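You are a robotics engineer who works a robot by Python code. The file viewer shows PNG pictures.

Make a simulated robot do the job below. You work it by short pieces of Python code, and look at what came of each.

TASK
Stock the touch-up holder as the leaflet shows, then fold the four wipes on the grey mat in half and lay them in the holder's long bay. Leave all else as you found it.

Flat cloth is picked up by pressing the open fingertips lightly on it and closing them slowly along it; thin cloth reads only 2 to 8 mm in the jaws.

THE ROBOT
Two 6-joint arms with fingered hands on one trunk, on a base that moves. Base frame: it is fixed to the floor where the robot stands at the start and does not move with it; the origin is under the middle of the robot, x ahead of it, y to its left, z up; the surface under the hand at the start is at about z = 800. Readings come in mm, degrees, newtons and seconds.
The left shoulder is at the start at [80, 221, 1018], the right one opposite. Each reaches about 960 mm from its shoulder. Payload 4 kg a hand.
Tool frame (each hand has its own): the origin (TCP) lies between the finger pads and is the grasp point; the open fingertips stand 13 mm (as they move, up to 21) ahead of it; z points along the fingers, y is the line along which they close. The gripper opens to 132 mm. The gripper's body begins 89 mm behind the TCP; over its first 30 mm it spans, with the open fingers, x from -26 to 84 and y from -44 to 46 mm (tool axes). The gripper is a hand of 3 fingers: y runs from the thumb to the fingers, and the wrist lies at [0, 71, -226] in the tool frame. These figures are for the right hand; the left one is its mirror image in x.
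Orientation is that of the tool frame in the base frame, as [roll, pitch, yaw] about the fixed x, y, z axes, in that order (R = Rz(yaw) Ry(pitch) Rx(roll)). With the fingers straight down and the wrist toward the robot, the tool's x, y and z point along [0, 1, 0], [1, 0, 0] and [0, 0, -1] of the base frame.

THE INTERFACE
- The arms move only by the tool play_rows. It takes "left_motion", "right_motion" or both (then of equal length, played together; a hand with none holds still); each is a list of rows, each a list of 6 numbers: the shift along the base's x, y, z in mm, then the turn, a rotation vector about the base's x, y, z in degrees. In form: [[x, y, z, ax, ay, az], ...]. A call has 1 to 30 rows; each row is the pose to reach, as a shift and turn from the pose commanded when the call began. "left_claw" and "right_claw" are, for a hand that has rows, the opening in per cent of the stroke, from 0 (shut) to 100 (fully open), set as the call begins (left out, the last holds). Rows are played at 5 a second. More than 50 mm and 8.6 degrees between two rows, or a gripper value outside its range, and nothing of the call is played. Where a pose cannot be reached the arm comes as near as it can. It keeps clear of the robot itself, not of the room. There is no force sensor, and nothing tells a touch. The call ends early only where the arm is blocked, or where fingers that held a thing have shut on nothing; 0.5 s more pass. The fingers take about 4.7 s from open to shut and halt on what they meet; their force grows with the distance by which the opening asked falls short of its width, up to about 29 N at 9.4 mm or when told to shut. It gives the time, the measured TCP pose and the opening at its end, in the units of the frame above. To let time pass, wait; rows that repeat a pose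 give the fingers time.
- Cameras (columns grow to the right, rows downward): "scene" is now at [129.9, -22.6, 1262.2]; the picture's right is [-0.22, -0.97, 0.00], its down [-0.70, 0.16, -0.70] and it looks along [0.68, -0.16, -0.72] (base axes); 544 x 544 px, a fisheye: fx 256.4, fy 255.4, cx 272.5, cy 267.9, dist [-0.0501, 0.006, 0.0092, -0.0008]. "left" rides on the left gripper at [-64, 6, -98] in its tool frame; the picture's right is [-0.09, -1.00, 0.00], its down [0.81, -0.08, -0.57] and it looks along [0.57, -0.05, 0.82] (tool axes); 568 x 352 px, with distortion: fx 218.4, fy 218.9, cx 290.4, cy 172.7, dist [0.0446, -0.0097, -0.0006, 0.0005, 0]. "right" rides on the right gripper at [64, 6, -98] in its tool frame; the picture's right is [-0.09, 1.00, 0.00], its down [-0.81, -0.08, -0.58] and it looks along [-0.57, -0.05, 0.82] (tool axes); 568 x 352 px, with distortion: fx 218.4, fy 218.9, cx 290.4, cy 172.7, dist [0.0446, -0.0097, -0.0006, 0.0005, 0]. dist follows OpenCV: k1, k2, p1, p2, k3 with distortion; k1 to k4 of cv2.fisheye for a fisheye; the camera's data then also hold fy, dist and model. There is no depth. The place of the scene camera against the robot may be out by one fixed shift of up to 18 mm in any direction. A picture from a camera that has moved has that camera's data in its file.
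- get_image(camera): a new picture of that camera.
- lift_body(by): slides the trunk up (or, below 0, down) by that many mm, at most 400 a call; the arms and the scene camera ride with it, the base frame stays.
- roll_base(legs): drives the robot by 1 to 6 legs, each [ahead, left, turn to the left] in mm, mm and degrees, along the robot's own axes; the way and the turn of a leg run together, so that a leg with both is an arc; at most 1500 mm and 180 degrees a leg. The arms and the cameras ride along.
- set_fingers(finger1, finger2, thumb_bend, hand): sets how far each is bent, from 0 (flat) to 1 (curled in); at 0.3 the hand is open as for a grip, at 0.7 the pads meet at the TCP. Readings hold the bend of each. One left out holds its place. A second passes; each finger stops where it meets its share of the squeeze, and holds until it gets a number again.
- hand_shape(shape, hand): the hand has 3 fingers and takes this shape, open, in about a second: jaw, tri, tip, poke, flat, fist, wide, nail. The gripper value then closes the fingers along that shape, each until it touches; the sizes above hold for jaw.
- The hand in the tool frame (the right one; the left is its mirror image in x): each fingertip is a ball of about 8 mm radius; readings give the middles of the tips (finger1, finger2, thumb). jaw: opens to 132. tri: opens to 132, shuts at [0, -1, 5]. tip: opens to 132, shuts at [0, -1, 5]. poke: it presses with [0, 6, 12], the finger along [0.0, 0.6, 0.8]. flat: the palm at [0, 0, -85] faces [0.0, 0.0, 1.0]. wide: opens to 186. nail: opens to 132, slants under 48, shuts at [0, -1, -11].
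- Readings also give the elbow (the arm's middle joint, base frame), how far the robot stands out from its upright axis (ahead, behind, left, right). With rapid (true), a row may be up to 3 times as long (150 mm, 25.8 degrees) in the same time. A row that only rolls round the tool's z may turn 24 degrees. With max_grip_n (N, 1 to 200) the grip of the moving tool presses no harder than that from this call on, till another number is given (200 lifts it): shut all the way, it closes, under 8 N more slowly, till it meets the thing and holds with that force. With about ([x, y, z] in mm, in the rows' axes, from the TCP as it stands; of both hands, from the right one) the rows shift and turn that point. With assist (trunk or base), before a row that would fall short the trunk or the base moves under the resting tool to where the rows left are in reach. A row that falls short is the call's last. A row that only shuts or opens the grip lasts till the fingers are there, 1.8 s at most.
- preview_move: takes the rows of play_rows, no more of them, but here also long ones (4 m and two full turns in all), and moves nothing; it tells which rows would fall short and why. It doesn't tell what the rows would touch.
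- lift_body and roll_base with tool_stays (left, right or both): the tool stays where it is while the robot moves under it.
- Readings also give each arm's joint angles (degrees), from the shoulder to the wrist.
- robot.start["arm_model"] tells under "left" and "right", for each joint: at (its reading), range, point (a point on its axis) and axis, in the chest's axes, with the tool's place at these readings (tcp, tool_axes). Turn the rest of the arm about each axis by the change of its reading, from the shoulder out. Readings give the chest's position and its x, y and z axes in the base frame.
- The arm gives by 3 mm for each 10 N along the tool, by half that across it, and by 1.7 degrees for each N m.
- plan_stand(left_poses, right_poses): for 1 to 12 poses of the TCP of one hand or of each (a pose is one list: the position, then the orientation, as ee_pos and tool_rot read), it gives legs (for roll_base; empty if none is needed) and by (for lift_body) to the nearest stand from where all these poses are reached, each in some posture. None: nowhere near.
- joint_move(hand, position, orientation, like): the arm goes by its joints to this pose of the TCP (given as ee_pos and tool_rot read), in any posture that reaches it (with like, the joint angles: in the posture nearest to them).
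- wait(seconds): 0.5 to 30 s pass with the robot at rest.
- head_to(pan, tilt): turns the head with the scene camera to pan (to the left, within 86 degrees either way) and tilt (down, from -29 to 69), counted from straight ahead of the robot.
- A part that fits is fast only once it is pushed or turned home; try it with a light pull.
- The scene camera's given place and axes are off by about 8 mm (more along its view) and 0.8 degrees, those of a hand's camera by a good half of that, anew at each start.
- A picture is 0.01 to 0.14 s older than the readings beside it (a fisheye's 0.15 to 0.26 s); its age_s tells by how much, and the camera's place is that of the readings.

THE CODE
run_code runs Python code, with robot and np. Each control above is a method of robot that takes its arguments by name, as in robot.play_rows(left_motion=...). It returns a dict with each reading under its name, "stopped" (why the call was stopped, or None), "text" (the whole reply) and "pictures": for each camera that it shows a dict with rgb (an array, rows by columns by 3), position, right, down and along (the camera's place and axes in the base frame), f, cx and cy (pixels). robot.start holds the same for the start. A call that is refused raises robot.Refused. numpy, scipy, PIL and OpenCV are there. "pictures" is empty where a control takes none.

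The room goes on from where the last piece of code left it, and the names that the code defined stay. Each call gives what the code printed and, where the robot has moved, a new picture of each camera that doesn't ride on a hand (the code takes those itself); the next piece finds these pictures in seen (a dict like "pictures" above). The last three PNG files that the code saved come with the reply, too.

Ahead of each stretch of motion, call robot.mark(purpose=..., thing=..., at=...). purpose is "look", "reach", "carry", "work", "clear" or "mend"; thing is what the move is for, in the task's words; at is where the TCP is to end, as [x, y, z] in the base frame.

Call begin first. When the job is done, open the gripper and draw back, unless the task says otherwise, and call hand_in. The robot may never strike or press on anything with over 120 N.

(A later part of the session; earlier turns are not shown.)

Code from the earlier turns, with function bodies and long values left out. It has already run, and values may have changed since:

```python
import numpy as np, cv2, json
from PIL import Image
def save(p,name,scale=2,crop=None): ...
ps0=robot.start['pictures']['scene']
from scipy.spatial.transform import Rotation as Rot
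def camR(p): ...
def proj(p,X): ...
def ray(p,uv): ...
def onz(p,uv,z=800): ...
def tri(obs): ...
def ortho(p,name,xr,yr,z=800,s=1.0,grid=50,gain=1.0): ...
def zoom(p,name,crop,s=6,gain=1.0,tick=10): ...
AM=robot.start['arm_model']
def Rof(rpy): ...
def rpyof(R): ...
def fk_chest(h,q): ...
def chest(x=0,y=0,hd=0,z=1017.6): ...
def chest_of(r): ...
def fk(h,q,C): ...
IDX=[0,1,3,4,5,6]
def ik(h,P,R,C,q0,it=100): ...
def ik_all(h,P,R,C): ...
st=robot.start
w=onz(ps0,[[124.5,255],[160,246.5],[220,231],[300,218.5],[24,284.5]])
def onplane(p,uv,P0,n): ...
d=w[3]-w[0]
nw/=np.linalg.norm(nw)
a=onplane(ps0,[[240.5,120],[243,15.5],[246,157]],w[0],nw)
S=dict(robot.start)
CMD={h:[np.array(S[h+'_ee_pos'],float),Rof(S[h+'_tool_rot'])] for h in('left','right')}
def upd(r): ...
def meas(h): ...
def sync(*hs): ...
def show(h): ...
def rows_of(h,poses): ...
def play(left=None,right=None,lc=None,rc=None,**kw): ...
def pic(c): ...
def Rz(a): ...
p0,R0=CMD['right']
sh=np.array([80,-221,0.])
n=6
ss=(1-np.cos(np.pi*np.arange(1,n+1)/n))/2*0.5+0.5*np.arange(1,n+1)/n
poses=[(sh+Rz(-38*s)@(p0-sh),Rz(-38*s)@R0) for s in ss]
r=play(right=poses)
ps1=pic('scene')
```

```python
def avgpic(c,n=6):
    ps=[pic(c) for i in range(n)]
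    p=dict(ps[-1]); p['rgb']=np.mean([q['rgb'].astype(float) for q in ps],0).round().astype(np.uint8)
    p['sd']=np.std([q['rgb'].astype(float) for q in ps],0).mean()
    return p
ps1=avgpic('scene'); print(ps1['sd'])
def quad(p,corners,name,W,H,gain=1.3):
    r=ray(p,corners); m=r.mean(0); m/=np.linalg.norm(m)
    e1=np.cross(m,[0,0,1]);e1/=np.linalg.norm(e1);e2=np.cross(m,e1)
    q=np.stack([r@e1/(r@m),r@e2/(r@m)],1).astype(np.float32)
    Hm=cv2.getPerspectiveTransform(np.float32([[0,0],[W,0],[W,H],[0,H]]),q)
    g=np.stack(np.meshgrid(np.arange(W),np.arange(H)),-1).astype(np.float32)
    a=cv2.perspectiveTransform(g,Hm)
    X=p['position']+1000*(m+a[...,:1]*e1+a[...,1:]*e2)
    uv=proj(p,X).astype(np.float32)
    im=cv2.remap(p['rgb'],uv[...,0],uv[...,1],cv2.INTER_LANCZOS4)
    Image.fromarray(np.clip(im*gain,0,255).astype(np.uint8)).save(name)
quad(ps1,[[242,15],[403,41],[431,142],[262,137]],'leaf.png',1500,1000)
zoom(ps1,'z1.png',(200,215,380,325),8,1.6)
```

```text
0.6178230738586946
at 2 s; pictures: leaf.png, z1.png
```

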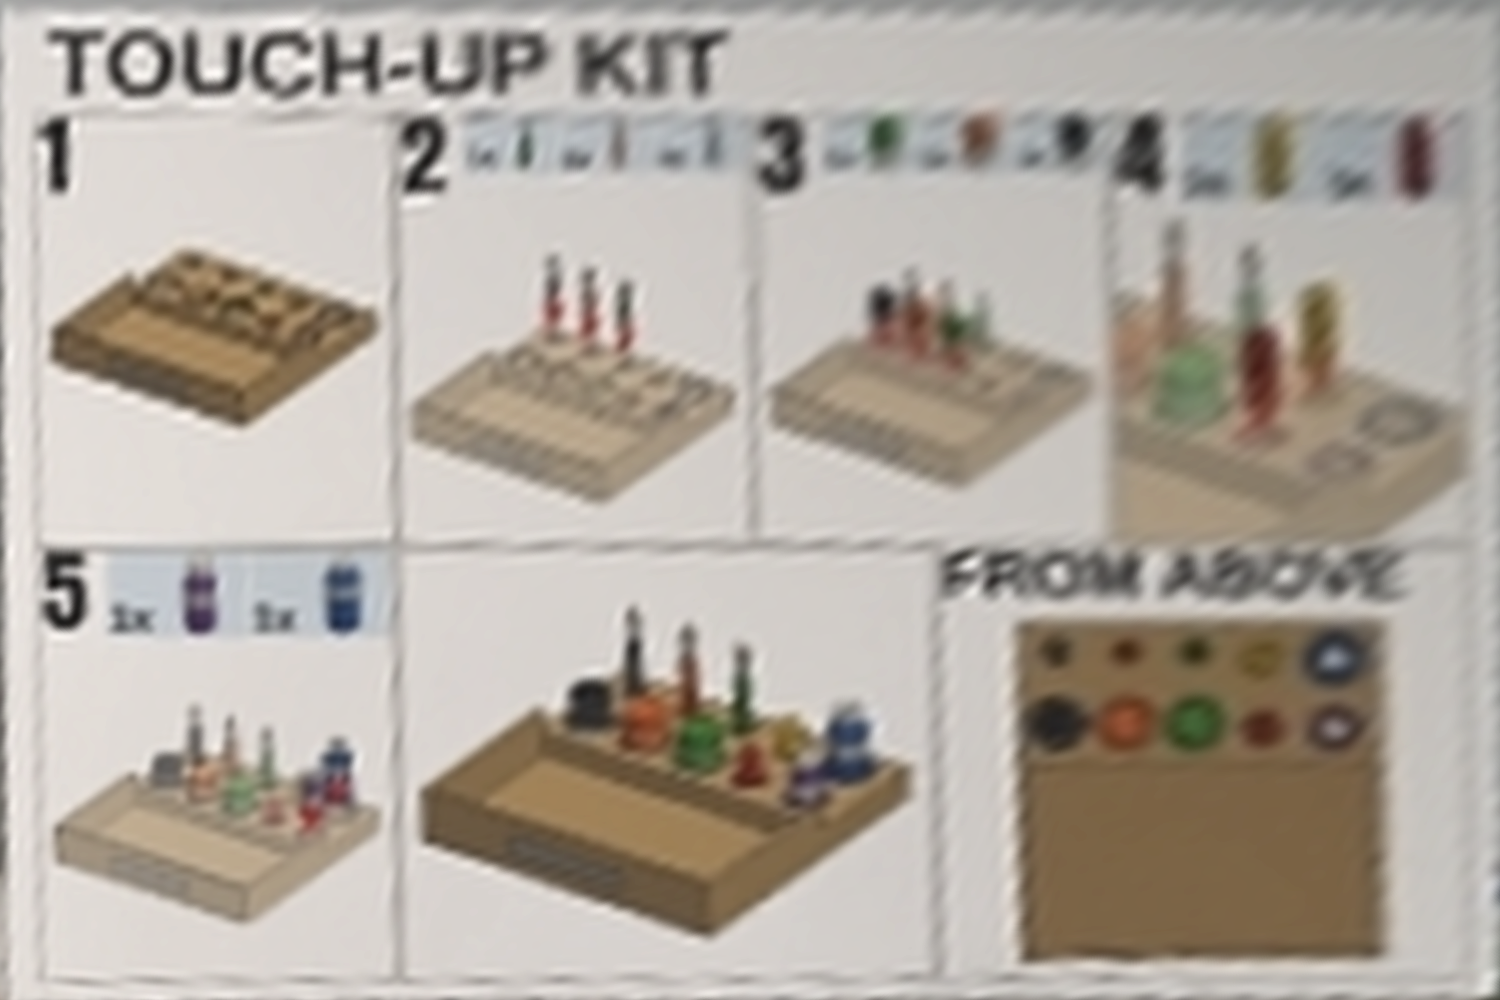

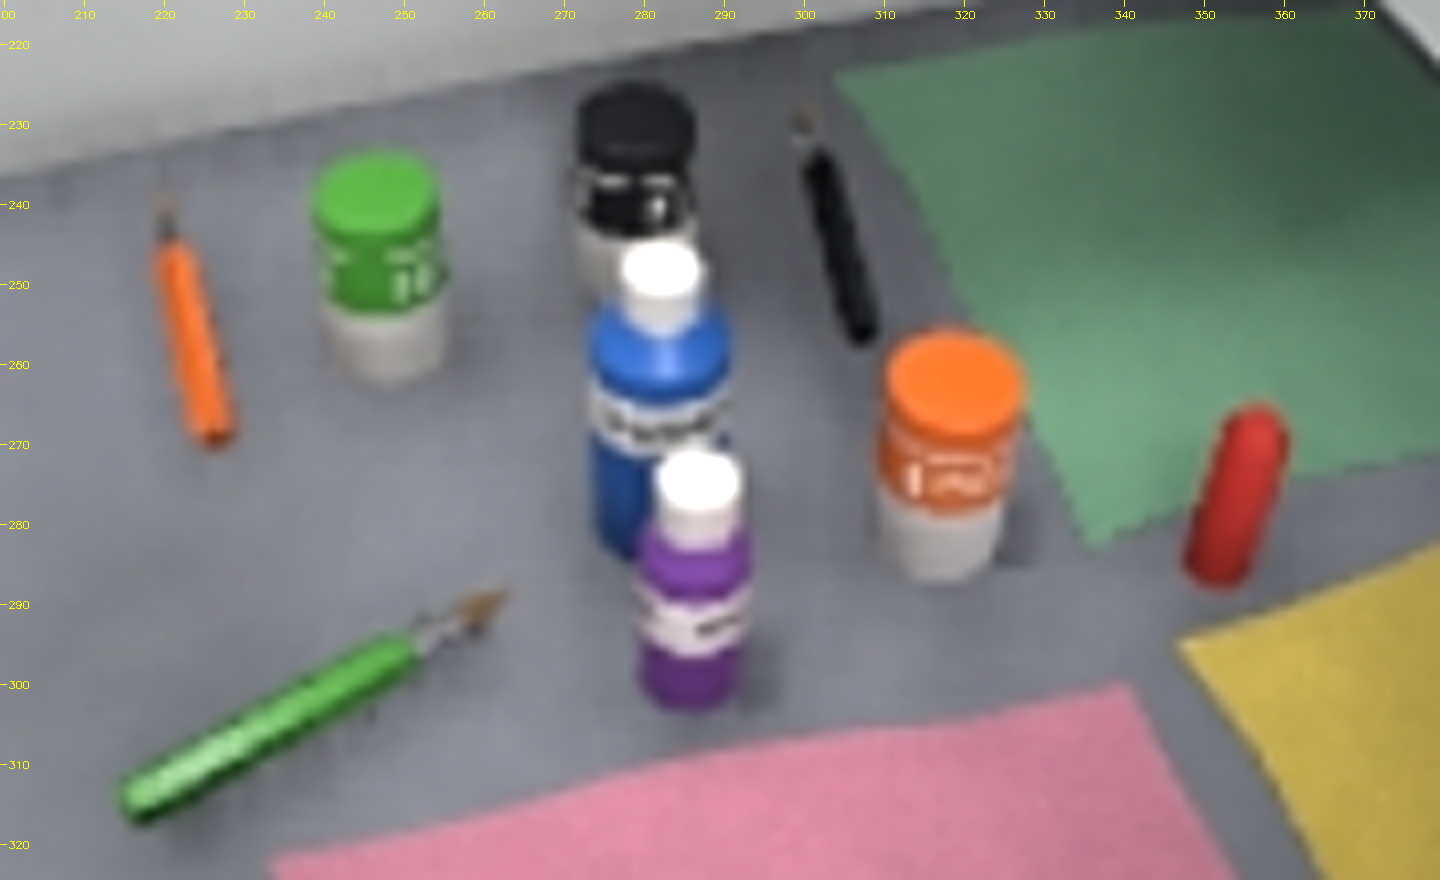

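```python
def arm_spheres(h,q,C,op=40):
    p,R,pts,axs=fk(h,q,C); sg=1 if h=='right' else -1
    out=[]
    def cap(a,b,r,nm,n=None):
        n=n or max(2,int(np.linalg.norm(np.array(b)-a)/18)+1)
        for t in np.linspace(0,1,n): out.append((a+(b-a)*t,r,nm))
    T=lambda x,y,z:p+R@np.array([sg*x,y,z])
    cap(pts[1]-axs[1]*25,pts[1]+axs[1]*25,62,'shoulder')
    cap(pts[1],pts[2],60,'upper')
    u=pts[3]-pts[2]
    e0=pts[3]; 
    d=pts[2]-pts[1]
    cap(pts[2],pts[3],50,'upper')
    cap(pts[3]-axs[3]*25,pts[3]+axs[3]*25,55,'elbow')
    cap(pts[3],pts[4],52,'elbow')
    cap(pts[4],pts[5],40,'fore')
    cap(pts[5]-axs[5]*22,pts[5]+axs[5]*22,44,'wrist')
    cap(pts[5],pts[6],42,'wrist2')
    cap(pts[6],T(0,5,-148),38,'hand')
    cap(T(0,-18,-115),T(0,20,-115),28,'palm')
    cap(T(66,-5,-105),T(66,17,-105),18,'cam')
    return out
def overlay(p,sph,name,s=2.5):
    im=cv2.resize(np.clip(p['rgb']*1.5,0,255).astype(np.uint8),None,fx=s,fy=s,interpolation=cv2.INTER_CUBIC)
    mask=np.zeros(im.shape[:2],np.uint8)
    for c,r,nm in sph:
        v=c-p['position'];D=np.linalg.norm(v)
        if D<r*1.1: continue
        v/=D; e1=np.cross(v,[0.1,0.2,1]);e1/=np.linalg.norm(e1);e2=np.cross(v,e1)
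        a=np.linspace(0,2*np.pi,24)[:,None]; k=r/np.sqrt(D*D-r*r)
        uv=proj(p,p['position']+100*(v+k*(np.cos(a)*e1+np.sin(a)*e2)))
        if np.isnan(uv).any(): continue
        cv2.fillPoly(mask,[np.int32((uv+.5)*s)],255)
    cs,_=cv2.findContours(mask,cv2.RETR_LIST,cv2.CHAIN_APPROX_NONE)
    cv2.drawContours(im,cs,-1,(255,0,255),1)
    Image.fromarray(im).save(name)
overlay(ps0,arm_spheres('right',st['right_joint angles'],chest_of(st)),'ov.png')
print(onz(ps1,[[260,140],[432,144]],1132), onz(ps1,[[260,149],[431,149.5]],1112))
print(onplane(ps1,[[375,150],[246,157],[243,128],[416,203],[447,205]],w[0],nw))
```

```text
[[ 556.5  -99.6 1132. ]
 [ 593.1 -547.7 1132. ]] [[ 564.  -100.5 1112. ]
 [ 605.  -562.7 1112. ]]
[[  778.5  -500.3  1031. ]
 [  751.    -97.   1028.5]
 [  750.7   -93.1  1109.7]
 [  798.   -786.2   803. ]
 [  815.4 -1041.6   775.3]]
at 2 s; pictures: ov.png
```

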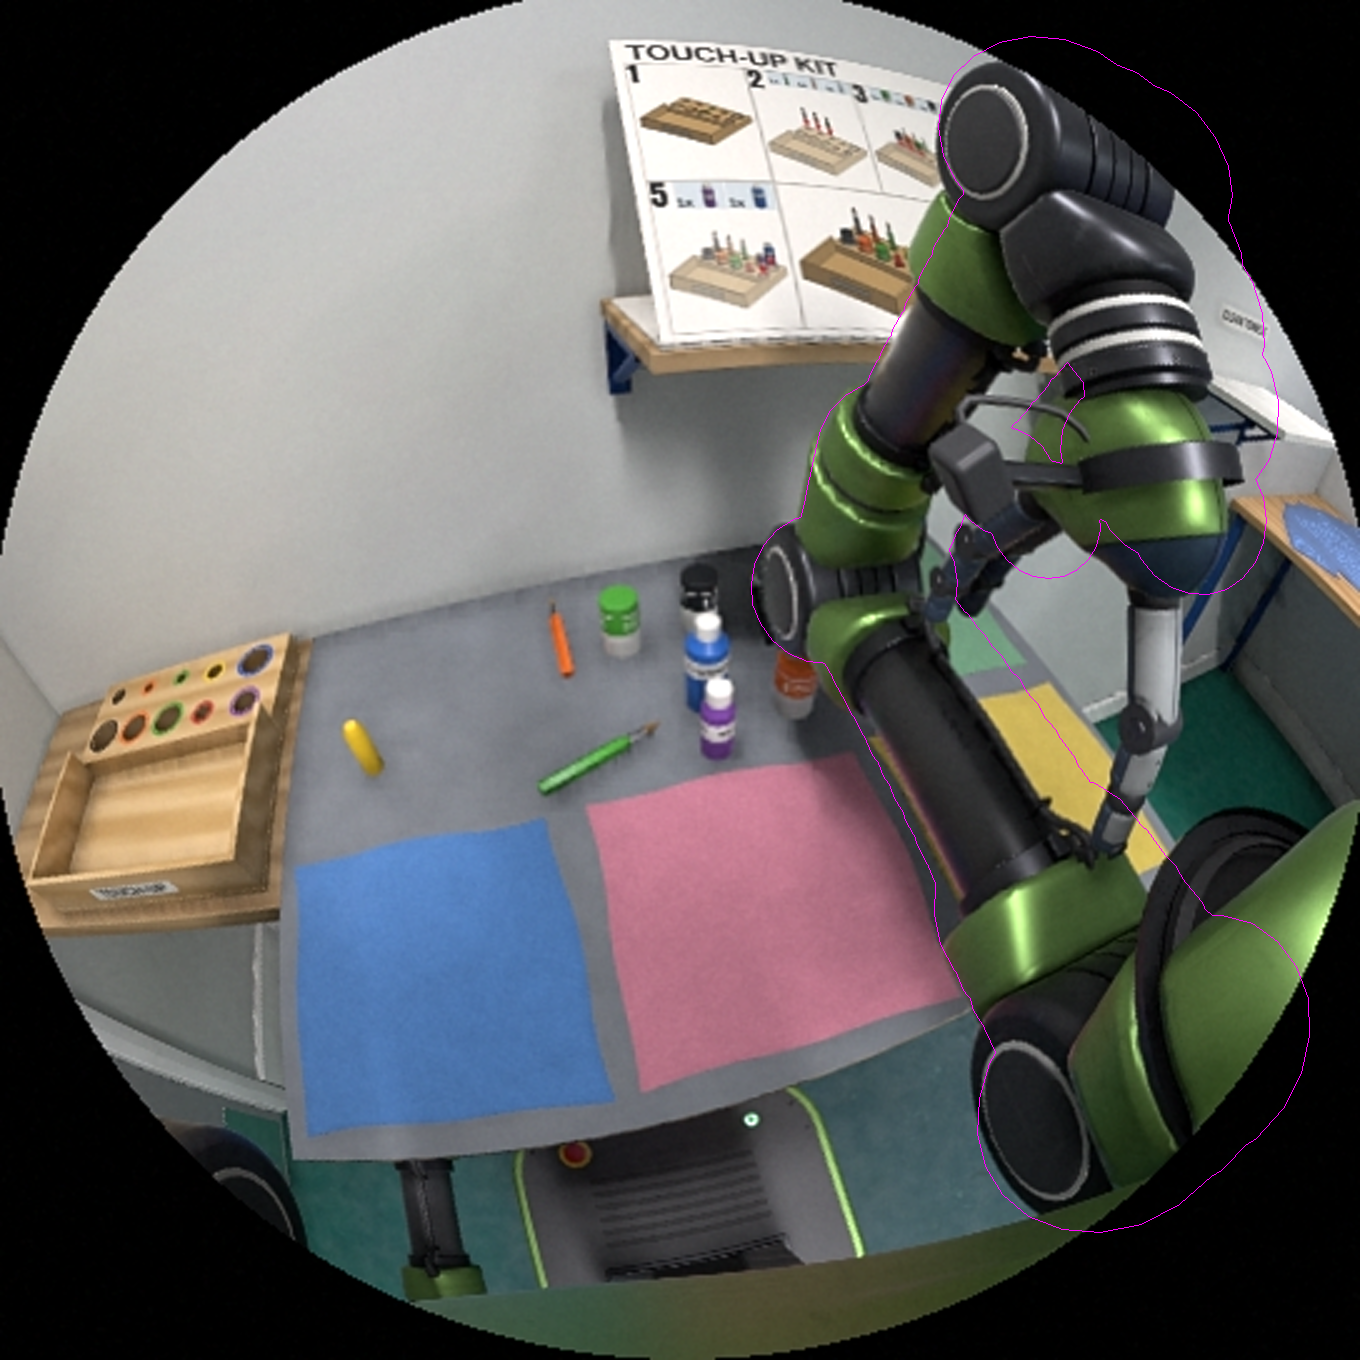

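```python
def arm_spheres(h,q,C,op=40):
    p,R,pts,axs=fk(h,q,C); sg=1 if h=='right' else -1
    out=[]
    def cap(a,b,r,nm,n=None):
        n=n or max(2,int(np.linalg.norm(np.array(b)-a)/14)+1)
        for t in np.linspace(0,1,n): out.append((a+(b-a)*t,r,nm))
    T=lambda x,y,z:p+R@np.array([sg*x,y,z])
    cap(pts[1]-axs[1]*25,pts[1]+axs[1]*25,58,'shoulder')
    cap(pts[1],pts[2],58,'upper')
    cap(pts[2],pts[3],45,'upper')
    cap(pts[3]-axs[3]*25,pts[3]+axs[3]*25,50,'elbow')
    cap(pts[3],pts[4],50,'elbow')
    cap(pts[4],pts[5],36,'fore')
    cap(pts[5]-axs[5]*28,pts[5]+axs[5]*28,34,'wrist')
    cap(pts[5],pts[6],33,'wrist2')
    cap(pts[6],T(0,8,-148),32,'hand')
    cap(T(0,-18,-115),T(0,20,-115),28,'palm')
    cap(T(68,0,-105),T(68,12,-105),16,'cam')
    y=op/2+8
    for x,s,nm in((12,1,'f1'),(-12,1,'f2'),(0,-1,'thumb')):
        k=max(y+4,0.55*y+22)
        cap(T(x,s*y,5),T(x,s*k,-35),9,nm); cap(T(x,s*k,-35),T(x,s*32,-90),12,nm)
    return out
A0=np.degrees(np.arctan2(nw[1],nw[0]))
def box(nm,c,half,yaw=A0): return ('box',nm,np.array(c,float),np.array(half,float),Rz(yaw))
def cyl(nm,x,y,r,z0,z1): return ('cyl',nm,np.array([x,y]),r,z0,z1)
def sdf(o,P):
    if o[0]=='box':
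        d=np.abs((P-o[2])@o[4])-o[3]
    else:
        d=np.stack([np.linalg.norm(P[:,:2]-o[2],axis=1)-o[3],np.abs(P[:,2]-(o[4]+o[5])/2)-(o[5]-o[4])/2],1)
    return np.linalg.norm(np.maximum(d,0),axis=1)+np.minimum(d.max(1),0)
ENV={}
def add(o): ENV[o[1]]=o
add(box('mat',(452,-122,785),(299,412,15)))
add(box('side',(528,540,785),(180,245,15)))
add(box('wall',np.r_[w[0][:2]+nw[:2]*100,1000],(100,2000,1000)))
add(box('lwall',(300,870,1000),(1000,100,1000)))
add(box('shelf',(668,-325,1260),(97,240,152)))
add(box('br1',(690,-100,1070),(62,14,42)))
add(box('br2',(717,-505,1070),(62,14,42)))
HC=np.array([378,303.]); hx=Rz(A0)[:2,0]; hy=Rz(A0)[:2,1]
def hbox(nm,u0,u1,v0,v1,z1): add(box(nm,np.r_[HC+hx*(u0+u1)/2+hy*(v0+v1)/2,(800+z1)/2],((u1-u0)/2,(v1-v0)/2,(z1-800)/2)))
hbox('hfront',0,5,0,315,860);hbox('hright',0,185,0,5,860);hbox('hleft',0,185,310,315,860);hbox('hblock',185,315,0,315,831)
for a in(('gpot',618,-70,20,800,866),('kpot',633,-158,20,800,866),('opot',498,-221,20,800,866),('bbot',522,-138,19,800,903),('pbot',466,-131,14,800,883),('rcr',466,-299,10,800,866),('ycr',507,192,10,800,868)): add(cyl(*a))
def clear(h,q,C,op=40,skip=(),top=4):
    sp=arm_spheres(h,q,C,op); P=np.array([s[0] for s in sp]); r=np.array([s[1] for s in sp]); nm=np.array([s[2] for s in sp])
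    res=[]
    for k,o in ENV.items():
        if k in skip: continue
        d=sdf(o,P)-r
        if k=='mat' and 'tips' in skip: d=np.where(np.isin(nm,['f1','f2','thumb']),999,d)
        i=d.argmin(); res.append((round(float(d[i])),k,str(nm[i])))
    return sorted(res)[:top]
def unit(v): v=np.array(v,float); return v/np.linalg.norm(v)
def Rxz(x,z):
    z=unit(z); x=np.array(x,float); x=unit(x-z*(x@z)); return np.stack([x,np.cross(z,x),z],1)
def Rax(a,deg): return Rot.from_rotvec(unit(a)*np.radians(deg)).as_matrix()
def brushR(az,tilt,roll=0):
    b=Rz(az)@[1,0,0]; R=Rxz(b,[0,0,-1]); R=Rax(np.cross([0,0,1],b),tilt)@R; return Rax(b,roll)@R
def horizR(az,tilt):
    d=Rz(az)@[1,0,0]; return Rxz([0,0,1],d*np.cos(np.radians(tilt))-np.array([0,0,np.sin(np.radians(tilt))]))
print('holes',onz(ps1,[[47,278],[59,274.5],[72,270.7],[85.3,267.8],[101.7,263.6],[41,294],[53,290.5],[66.5,287],[80.5,284.3],[97,280]],831))
def rep(h,P,R,C,op=40,skip=()):
    qs=ik_all(h,P,R,C)
    if not qs: print('   none')
    for q in qs: print('  ',np.round(q[IDX]),clear(h,q,C,op,skip))
for by,cz in((170,1150),(170,1220),(170,1280),(120,1250),(220,1200)):
    C=chest(-15,by,0,cz); print(by,cz)
    rep('right',(643,-231,812),brushR(-7.6,10),C,30,('tips',))
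    rep('right',(648,600,880),horizR(30,14),C,12)
for by,cz in((280,1280),(280,1220),(330,1280)):
    C=chest(-15,by,0,cz); print(by,cz)
    rep('right',(648,600,880),horizR(30,14),C,12)
    rep('right',(635,-6,812),brushR(3,10),C,30,('tips',))
    rep('right',(478,-30,812),brushR(-66,12),C,30,('tips',))
```

```text
holes [[657.7 606.8 831. ]
 [660.9 546.1 831. ]
 [664.6 486.  831. ]
 [664.  427.8 831. ]
 [666.7 363.3 831. ]
 [588.4 602.6 831. ]
 [593.2 543.7 831. ]
 [596.6 482.4 831. ]
 [596.3 423.1 831. ]
 [600.7 361.1 831. ]]
170 1150
   none
   [-48.  47.  52.  50. -30.  49.] [(13, 'hfront', 'fore'), (13, 'hright', 'fore'), (27, 'hblock', 'f2'), (33, 'wall', 'f1')]
   [ -48.   47.   52. -130.   30. -131.] [(13, 'hfront', 'fore'), (13, 'hright', 'fore'), (27, 'hblock', 'f2'), (33, 'wall', 'f1')]
170 1220
   [  23.   51.   49. -140.  115.  -89.] [(13, 'kpot', 'thumb'), (17, 'wall', 'cam'), (22, 'shelf', 'wrist'), (73, 'bbot', 'elbow')]
   [  23.   51.   49.   40. -115.   91.] [(12, 'kpot', 'thumb'), (17, 'wall', 'cam'), (22, 'shelf', 'wrist'), (73, 'bbot', 'elbow')]
   [-48.  48.  37.  74. -23.  23.] [(27, 'hblock', 'f2'), (33, 'wall', 'f1'), (46, 'hleft', 'thumb'), (51, 'hright', 'fore')]
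   [ -48.   48.   37. -106.   23. -158.] [(27, 'hblock', 'f2'), (33, 'wall', 'f1'), (46, 'hleft', 'thumb'), (51, 'hright', 'fore')]
170 1280
   [  23.   52.   37. -142.  107.  -96.] [(12, 'kpot', 'thumb'), (17, 'wall', 'cam'), (23, 'shelf', 'wrist'), (88, 'mat', 'cam')]
   [  23.   52.   38.   38. -107.   84.] [(13, 'kpot', 'thumb'), (17, 'wall', 'cam'), (23, 'shelf', 'wrist'), (88, 'mat', 'cam')]
   none
120 1250
   [  19.   46.   53. -139.  112.  -86.] [(13, 'kpot', 'thumb'), (17, 'wall', 'cam'), (22, 'shelf', 'wrist'), (85, 'opot', 'elbow')]
   [  19.   46.   53.   41. -112.   94.] [(13, 'kpot', 'thumb'), (17, 'wall', 'cam'), (22, 'shelf', 'wrist'), (85, 'opot', 'elbow')]
   none
220 1200
   none
   [-45.  38.  58.  56. -31.  43.] [(18, 'hfront', 'fore'), (18, 'hright', 'fore'), (27, 'hblock', 'f2'), (33, 'wall', 'f1')]
   [ -45.   38.   58. -124.   31. -137.] [(18, 'hfront', 'fore'), (18, 'hright', 'fore'), (27, 'hblock', 'f2'), (33, 'wall', 'f1')]
280 1280
   [-41.  31.  58.  71. -31.  25.] [(27, 'hblock', 'f2'), (33, 'wall', 'f1'), (41, 'hfront', 'fore'), (43, 'hright', 'fore')]
   [ -41.   31.   58. -109.   31. -155.] [(27, 'hblock', 'f2'), (33, 'wall', 'f1'), (41, 'hfront', 'fore'), (43, 'hright', 'fore')]
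   [  12.   43.   54. -141.  113.  -91.] [(-29, 'br1', 'wrist'), (0, 'gpot', 'f2'), (8, 'wall', 'cam'), (30, 'shelf', 'wrist')]
   [  12.   43.   54.   39. -113.   89.] [(-29, 'br1', 'wrist'), (0, 'gpot', 'f2'), (8, 'wall', 'cam'), (30, 'shelf', 'wrist')]
   [  24.    6.  111. -144.   93.  -33.] [(-7, 'bbot', 'cam'), (15, 'pbot', 'cam'), (62, 'mat', 'elbow'), (76, 'opot', 'cam')]
   [ 24.   6. 111.  36. -93. 147.] [(-7, 'bbot', 'cam'), (15, 'pbot', 'cam'), (62, 'mat', 'elbow'), (76, 'opot', 'cam')]
280 1220
   [-41.  30.  69.  57. -36.  42.] [(12, 'hfront', 'fore'), (13, 'hright', 'fore'), (27, 'hblock', 'f2'), (33, 'wall', 'f1')]
   [ -41.   30.   69. -123.   36. -138.] [(12, 'hfront', 'fore'), (13, 'hright', 'fore'), (27, 'hblock', 'f2'), (33, 'wall', 'f1')]
   none
   [  24.   10.  116. -144.  101.  -28.] [(-7, 'bbot', 'cam'), (8, 'mat', 'elbow'), (15, 'pbot', 'cam'), (76, 'opot', 'cam')]
   [  24.   10.  116.   36. -101.  152.] [(-7, 'bbot', 'cam'), (8, 'mat', 'elbow'), (15, 'pbot', 'cam'), (76, 'opot', 'cam')]
330 1280
   [-37.  25.  68.  68. -36.  29.] [(27, 'hblock', 'f2'), (31, 'hfront', 'fore'), (33, 'wall', 'f1'), (36, 'hright', 'fore')]
   [ -37.   25.   68. -112.   36. -151.] [(27, 'hblock', 'f2'), (31, 'hfront', 'fore'), (33, 'wall', 'f1'), (36, 'hright', 'fore')]
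   [  17.   46.   48. -142.  113.  -97.] [(-29, 'br1', 'wrist'), (0, 'gpot', 'f2'), (8, 'wall', 'cam'), (30, 'shelf', 'wrist')]
   [  17.   46.   48.   38. -113.   83.] [(-29, 'br1', 'wrist'), (0, 'gpot', 'f2'), (8, 'wall', 'cam'), (30, 'shelf', 'wrist')]
   [  30.    9.  106. -142.   96.  -38.] [(-7, 'bbot', 'cam'), (15, 'pbot', 'cam'), (67, 'mat', 'elbow'), (76, 'opot', 'cam')]
   [ 30.   9. 106.  38. -96. 142.] [(-7, 'bbot', 'cam'), (15, 'pbot', 'cam'), (67, 'mat', 'elbow'), (76, 'opot', 'cam')]
at 2 s; pictures: none, as the robot has not moved
```

```python
def ease(n,k=0.6):
    t=np.arange(1,n+1)/n
    return k*(1-np.cos(np.pi*t))/2+(1-k)*t
def line(A,B,n=None,step=35,ang=6.5,k=0.6):
    (p0,R0),(p1,R1)=A,B; p0=np.array(p0,float);p1=np.array(p1,float)
    rv=Rot.from_matrix(R1@R0.T).as_rotvec()
    if n is None: n=max(1,int(np.ceil(max(np.linalg.norm(p1-p0)/step,np.degrees(np.linalg.norm(rv))/ang))))
    return [(p0+(p1-p0)*s,Rot.from_rotvec(rv*s).as_matrix()@R0) for s in ease(n,k)]
p0,R0=CMD['left']
tuck=(p0+[-135,0,-10],Rax([0,1,0],20)@R0)
q,e=ik('left',*tuck,chest_of(S),S['left_joint angles']);print(q,e)
for by,cz in((0,1018),(190,1018),(190,1150),(190,1260),(190,1330)):
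    C=chest(-10,by,0,cz); print(by,cz,clear('left',q,C,132),clear('right',S['right_joint angles'],C,132))
print(robot.preview_move(left_motion=rows_of('left',line(CMD['left'],tuck)))['text'])
for by,cz in((190,1250),(200,1260),(180,1240)):
    C=chest(-10,by,0,cz); print(by,cz)
    rep('right',(643,-231,812),brushR(-7.6,9,5),C,30,('tips',))
    rep('right',(657,606,880),horizR(30,14),C,12)
    rep('right',(635,-6,812),brushR(3,9,-15),C,30,('tips',))
    rep('right',(476,-25,812),brushR(-66,8),C,30,('tips',))
```

```text
[  0.5 -49.    0.  133.8   0.1 -87.7  -0.4] 0.00039930687671930527
0 1018 [(57, 'mat', 'fore'), (204, 'side', 'wrist'), (232, 'hfront', 'wrist'), (232, 'hright', 'wrist')] [(132, 'mat', 'elbow'), (146, 'rcr', 'elbow'), (184, 'shelf', 'elbow'), (209, 'opot', 'elbow')]
190 1018 [(113, 'mat', 'wrist'), (191, 'side', 'fore'), (218, 'hfront', 'fore'), (237, 'hright', 'wrist')] [(99, 'rcr', 'elbow'), (107, 'opot', 'elbow'), (118, 'pbot', 'elbow'), (132, 'mat', 'elbow')]
190 1150 [(79, 'mat', 'wrist'), (127, 'side', 'f2'), (160, 'hfront', 'f2'), (187, 'hright', 'f1')] [(140, 'shelf', 'elbow'), (215, 'rcr', 'elbow'), (218, 'pbot', 'elbow'), (219, 'bbot', 'elbow')]
190 1260 [(55, 'mat', 'cam'), (64, 'side', 'f2'), (92, 'hfront', 'f2'), (132, 'hright', 'f1')] [(140, 'shelf', 'elbow'), (257, 'br1', 'elbow'), (312, 'bbot', 'elbow'), (317, 'pbot', 'elbow')]
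190 1330 [(55, 'side', 'f2'), (69, 'hfront', 'f2'), (70, 'mat', 'cam'), (117, 'hright', 'f1')] [(140, 'shelf', 'elbow'), (289, 'br1', 'elbow'), (335, 'wall', 'elbow'), (363, 'br2', 'elbow')]
every row is in reach
left fingertips at the last pose, as now bent (base frame): [[300.0, 209.0, 493.0], [300.0, 233.0, 493.0], [181.0, 221.0, 404.0]]
190 1250
   [  26.   53.   39.   43. -111.   83.] [(15, 'kpot', 'thumb'), (21, 'wall', 'cam'), (27, 'shelf', 'wrist'), (88, 'mat', 'cam')]
   [  26.   53.   39. -137.  111.  -97.] [(15, 'kpot', 'thumb'), (21, 'wall', 'cam'), (27, 'shelf', 'wrist'), (88, 'mat', 'cam')]
   [-47.  48.  32.  85. -23.  10.] [(24, 'wall', 'f1'), (27, 'hblock', 'f2'), (47, 'hleft', 'thumb'), (58, 'side', 'f2')]
   [ -47.   48.   32.  -95.   23. -170.] [(24, 'wall', 'f1'), (27, 'hblock', 'f2'), (47, 'hleft', 'thumb'), (58, 'side', 'f2')]
   [  -2.   38.   69. -153.  113.  -78.] [(9, 'gpot', 'f2'), (10, 'wall', 'cam'), (13, 'br1', 'wrist'), (53, 'shelf', 'wrist')]
   [  -2.   38.   69.   27. -113.  102.] [(9, 'gpot', 'f2'), (10, 'wall', 'cam'), (13, 'br1', 'wrist'), (53, 'shelf', 'wrist')]
   [   8.    2.  122. -154.   91.  -21.] [(5, 'bbot', 'cam'), (20, 'pbot', 'cam'), (29, 'mat', 'elbow'), (85, 'gpot', 'cam')]
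   [  8.   2. 122.  26. -91. 159.] [(5, 'bbot', 'cam'), (20, 'pbot', 'cam'), (29, 'mat', 'elbow'), (85, 'gpot', 'cam')]
200 1260
   [  27.   55.   34. -139.  109. -100.] [(15, 'kpot', 'thumb'), (21, 'wall', 'cam'), (28, 'shelf', 'wrist'), (88, 'mat', 'cam')]
   [  27.   55.   34.   41. -109.   80.] [(15, 'kpot', 'thumb'), (21, 'wall', 'cam'), (28, 'shelf', 'wrist'), (88, 'mat', 'cam')]
   [-47.  46.  34.  86. -24.   9.] [(24, 'wall', 'f1'), (27, 'hblock', 'f2'), (47, 'hleft', 'thumb'), (58, 'side', 'f2')]
   [ -47.   46.   34.  -94.   24. -171.] [(24, 'wall', 'f1'), (27, 'hblock', 'f2'), (47, 'hleft', 'thumb'), (58, 'side', 'f2')]
   [  -1.   38.   68. -153.  112.  -79.] [(9, 'gpot', 'f2'), (10, 'wall', 'cam'), (13, 'br1', 'wrist'), (53, 'shelf', 'wrist')]
   [  -1.   38.   68.   27. -112.  101.] [(9, 'gpot', 'f2'), (10, 'wall', 'cam'), (13, 'br1', 'wrist'), (53, 'shelf', 'wrist')]
   [  10.    2.  120. -153.   90.  -23.] [(5, 'bbot', 'cam'), (20, 'pbot', 'cam'), (39, 'mat', 'elbow'), (85, 'gpot', 'cam')]
   [ 10.   2. 120.  27. -90. 157.] [(5, 'bbot', 'cam'), (20, 'pbot', 'cam'), (39, 'mat', 'elbow'), (85, 'gpot', 'cam')]
180 1240
   [  25.   51.   44. -136.  113.  -94.] [(15, 'kpot', 'thumb'), (21, 'wall', 'cam'), (27, 'shelf', 'wrist'), (87, 'bbot', 'elbow')]
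   [  25.   51.   44.   44. -113.   86.] [(15, 'kpot', 'thumb'), (21, 'wall', 'cam'), (27, 'shelf', 'wrist'), (87, 'bbot', 'elbow')]
   [-48.  50.  30.  86. -23.   9.] [(24, 'wall', 'f1'), (27, 'hblock', 'f2'), (47, 'hleft', 'thumb'), (58, 'side', 'f2')]
   [ -48.   50.   30.  -94.   23. -171.] [(24, 'wall', 'f1'), (27, 'hblock', 'f2'), (47, 'hleft', 'thumb'), (58, 'side', 'f2')]
   [  -2.   39.   70. -152.  114.  -76.] [(9, 'gpot', 'f2'), (10, 'wall', 'cam'), (13, 'br1', 'wrist'), (53, 'shelf', 'wrist')]
   [  -2.   39.   70.   28. -114.  104.] [(9, 'gpot', 'f2'), (10, 'wall', 'cam'), (13, 'br1', 'wrist'), (53, 'shelf', 'wrist')]
   [   7.    3.  123. -155.   92.  -19.] [(5, 'bbot', 'cam'), (20, 'mat', 'elbow'), (20, 'pbot', 'cam'), (85, 'gpot', 'cam')]
   [  7.   3. 123.  25. -92. 161.] [(5, 'bbot', 'cam'), (20, 'mat', 'elbow'), (20, 'pbot', 'cam'), (85, 'gpot', 'cam')]
at 2 s; pictures: scene
```

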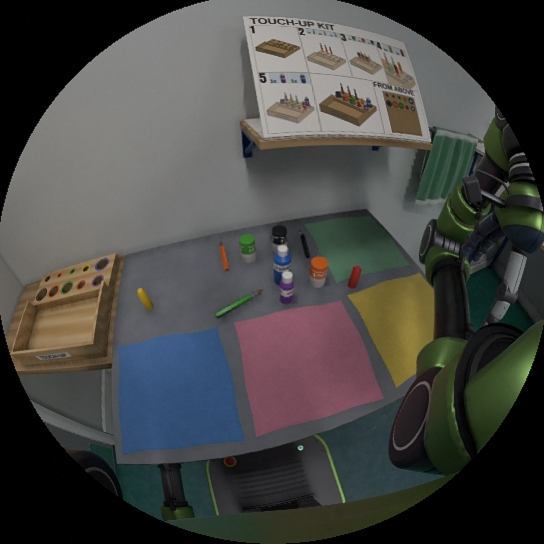

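```python
robot.mark(purpose='clear',thing='left hand, out from under the table',at=list(map(float,tuck[0])))
play(left=line(CMD['left'],tuck)); show('left')
robot.mark(purpose='reach',thing='stand between the brushes and the touch-up holder',at=[203,-142,1073])
r=upd(robot.roll_base(legs=[[-10,190,0]])); sync(); print(r['text'])
ps2=avgpic('scene'); print({a:b for a,b in ps2.items() if a!='rgb'})
ortho(ps2,'o2.png',(100,850),(-600,800),800,1.0,gain=1.4)
```

```text
left t 3.8 pos [237.9 220.4 452.4] rot [142.6, 0.1, 90.0] open 131.8 | err [-0.5 -0.5  0.2] [-0.  -0.3 -0.1] q [0.1, -49.4, 0.0, 134.0, 0.1, -87.1, -0.1] chest [0.9, -0.9, 1017.6]
t: 5.7
left_ee_pos: [228.4, 406.9, 452.1]
left_tool_rot: [142.7, 0.1, 89.9]
left_opening: 131.8
left_shape: jaw
left_bend: [0.3, 0.3, 0.3]
left_fingertips: [[-12.1, 74.1, 5.5], [11.1, 74.2, 5.1], [0.5, -75.1, 3.6]]
left_joint angles: [0.2, -49.4, 0.0, 133.9, 0.1, -87.2, -0.1]
left_elbow: [-190.0, 407.0, 745.0]
right_ee_pos: [201.8, -145.7, 1073.1]
right_tool_rot: [-180.0, 0.0, 51.9]
right_opening: 131.8
right_shape: jaw
right_bend: [0.3, 0.3, 0.3]
right_fingertips: [[10.7, 74.4, 5.2], [-11.9, 73.8, 5.3], [-0.2, -75.1, 4.0]]
right_joint angles: [39.5, 78.7, 0.0, 130.3, 1.0, 111.1, -0.9]
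right_elbow: [358.0, -274.0, 982.0]
trunk travel left (down, up): [-270.0, 570.0]
robot x, y, heading: [-10.7, 188.0, -0.3]
stands out: [450.0, 290.0, 290.0, 540.0]
chest position: [-9.3, 186.4, 1017.7]
chest axes: [[1.0, -0.0018, -0.0008], [0.0018, 1.0, 0.0003], [0.0008, -0.0003, 1.0]]
head pan, tilt: [-12.9, 45.7]
{'position': array([ 119. ,  163.6, 1262.3]), 'right': array([-0.2, -1. , -0. ]), 'down': array([-0.7,  0.2, -0.7]), 'along': array([ 0.7, -0.2, -0.7]), 'f': 256.4, 'cx': 272.5, 'cy': 267.9, 'fy': 255.4, 'dist': array([-0.1,  0. ,  0. , -0. ]), 'model': 'fisheye', 'age_s': 0.198, 'sd': np.float64(0.6185496775424629)}
at 6 s; pictures: scene, o2.png
```

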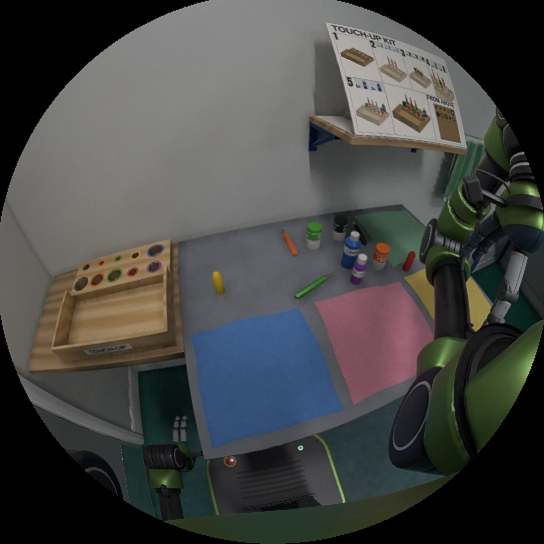

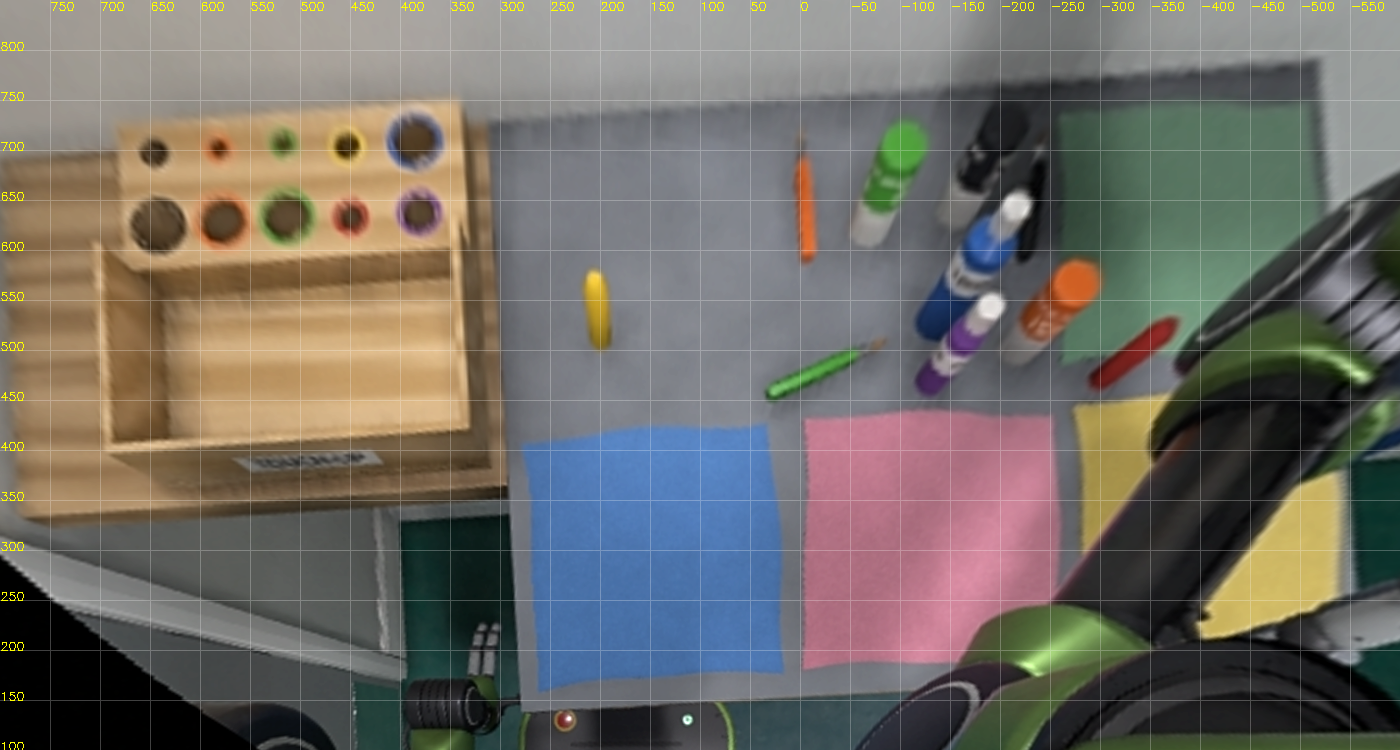

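```python
zoom(ps2,'z1.png',(40,230,190,370),9,1.5)
zoom(ps2,'z2.png',(275,200,425,305),9,1.7)
zoom(ps2,'z3.png',(300,100,480,170),8,1.7)
```

```text
at 6 s; pictures: z1.png, z2.png, z3.png
```

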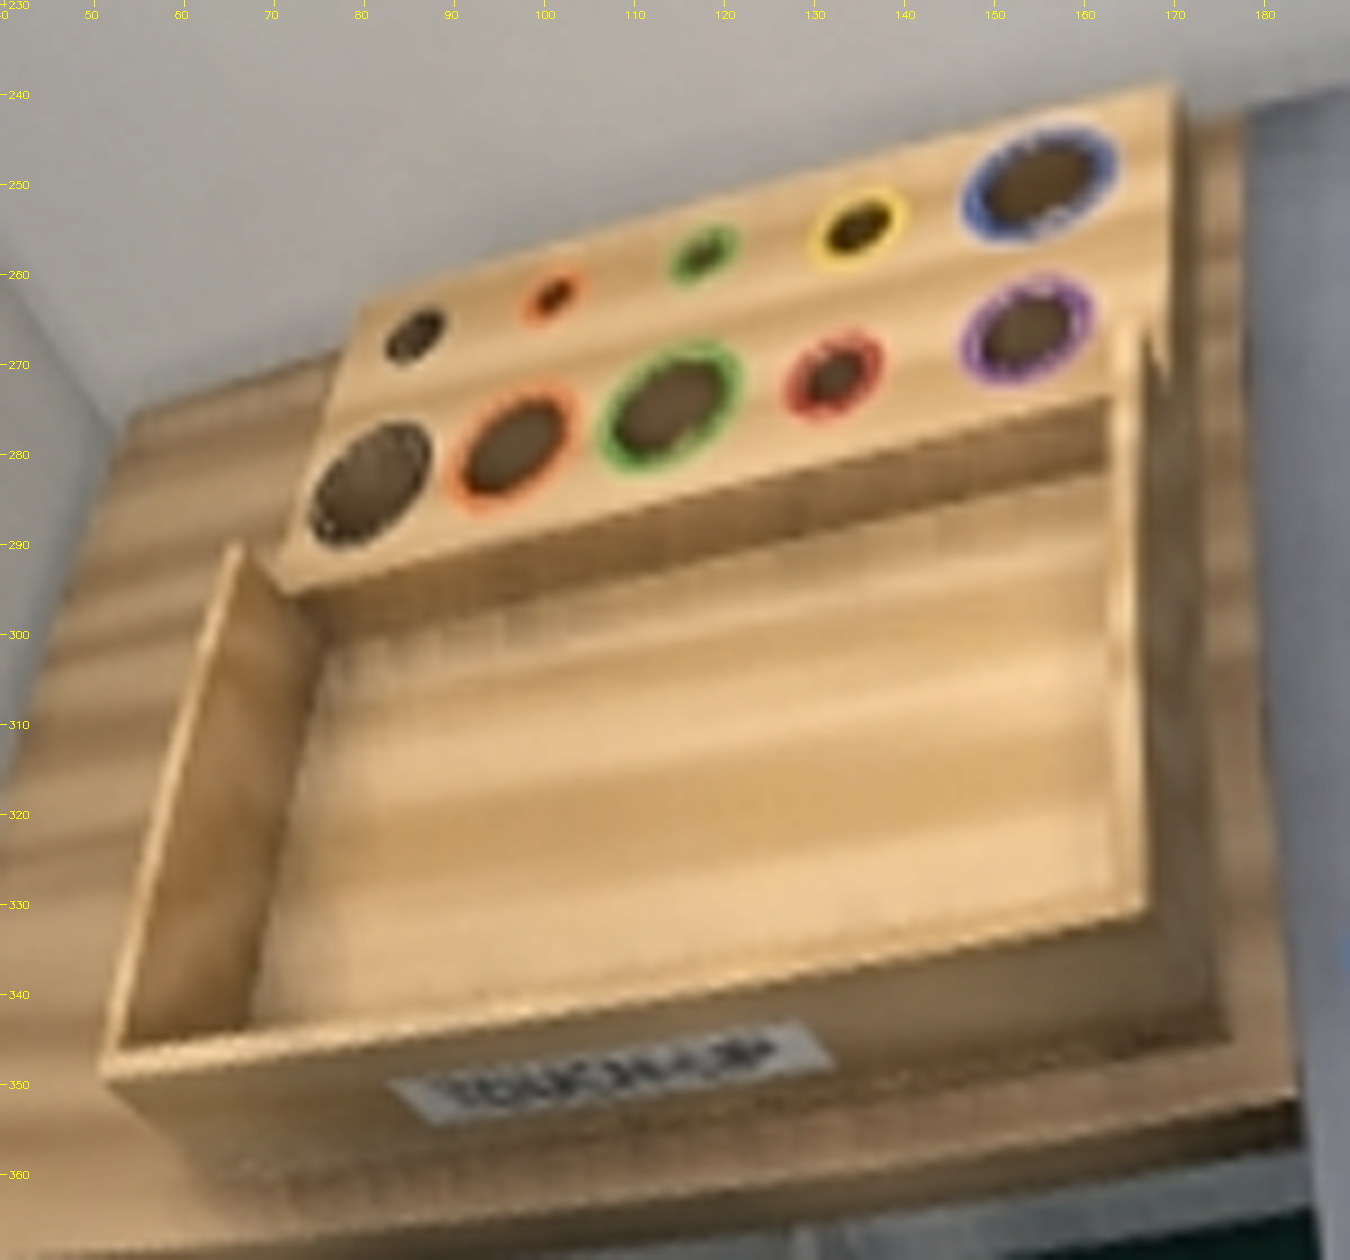

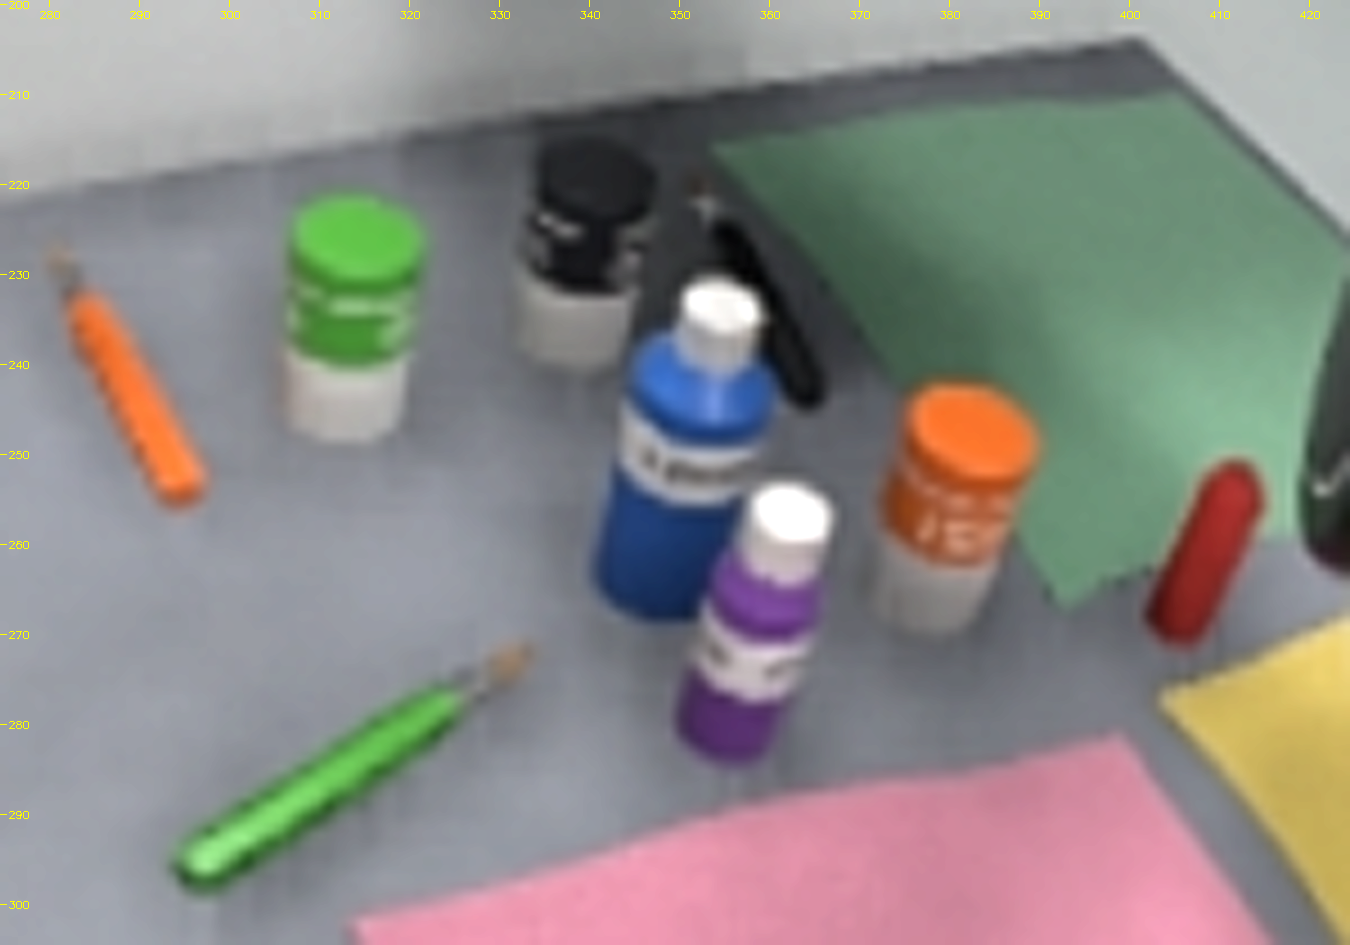

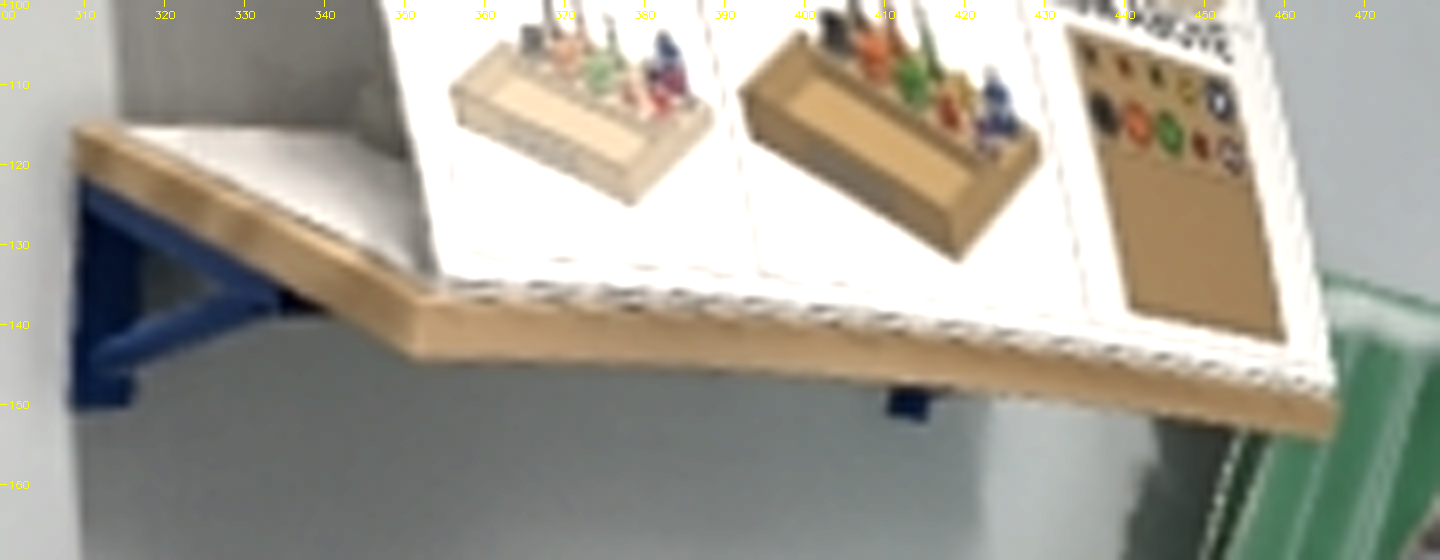

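```python
robot.mark(purpose='reach',thing='black brush',at=[202,-146,1313])
r=upd(robot.lift_body(by=240)); sync(); show('left'); show('right')
ps3=avgpic('scene')
ortho(ps3,'o3.png',(100,850),(-600,800),800,1.0,gain=1.4)
zoom(ps3,'z1.png',(90,285,230,410),9,1.5)
zoom(ps3,'z2.png',(255,190,440,345),7,1.6)
```

```text
left t 9.2 pos [228.7 406.3 691.4] rot [142.7, 0.0, 90.0] open 131.8 | err [0. 0. 0.] [0. 0. 0.] q [0.0, -49.4, 0.0, 133.8, 0.1, -87.1, 0.0] chest [-8.9, 185.6, 1257.3]
right t 9.2 pos [ 202.1 -146.3 1312.2] rot [-180.0, -0.1, 51.9] open 131.8 | err [0. 0. 0.] [0. 0. 0.] q [39.5, 78.7, 0.0, 130.3, 1.0, 111.0, -0.8] chest [-8.9, 185.6, 1257.3]
at 9 s; pictures: scene, o3.png, z1.png, z2.png
```

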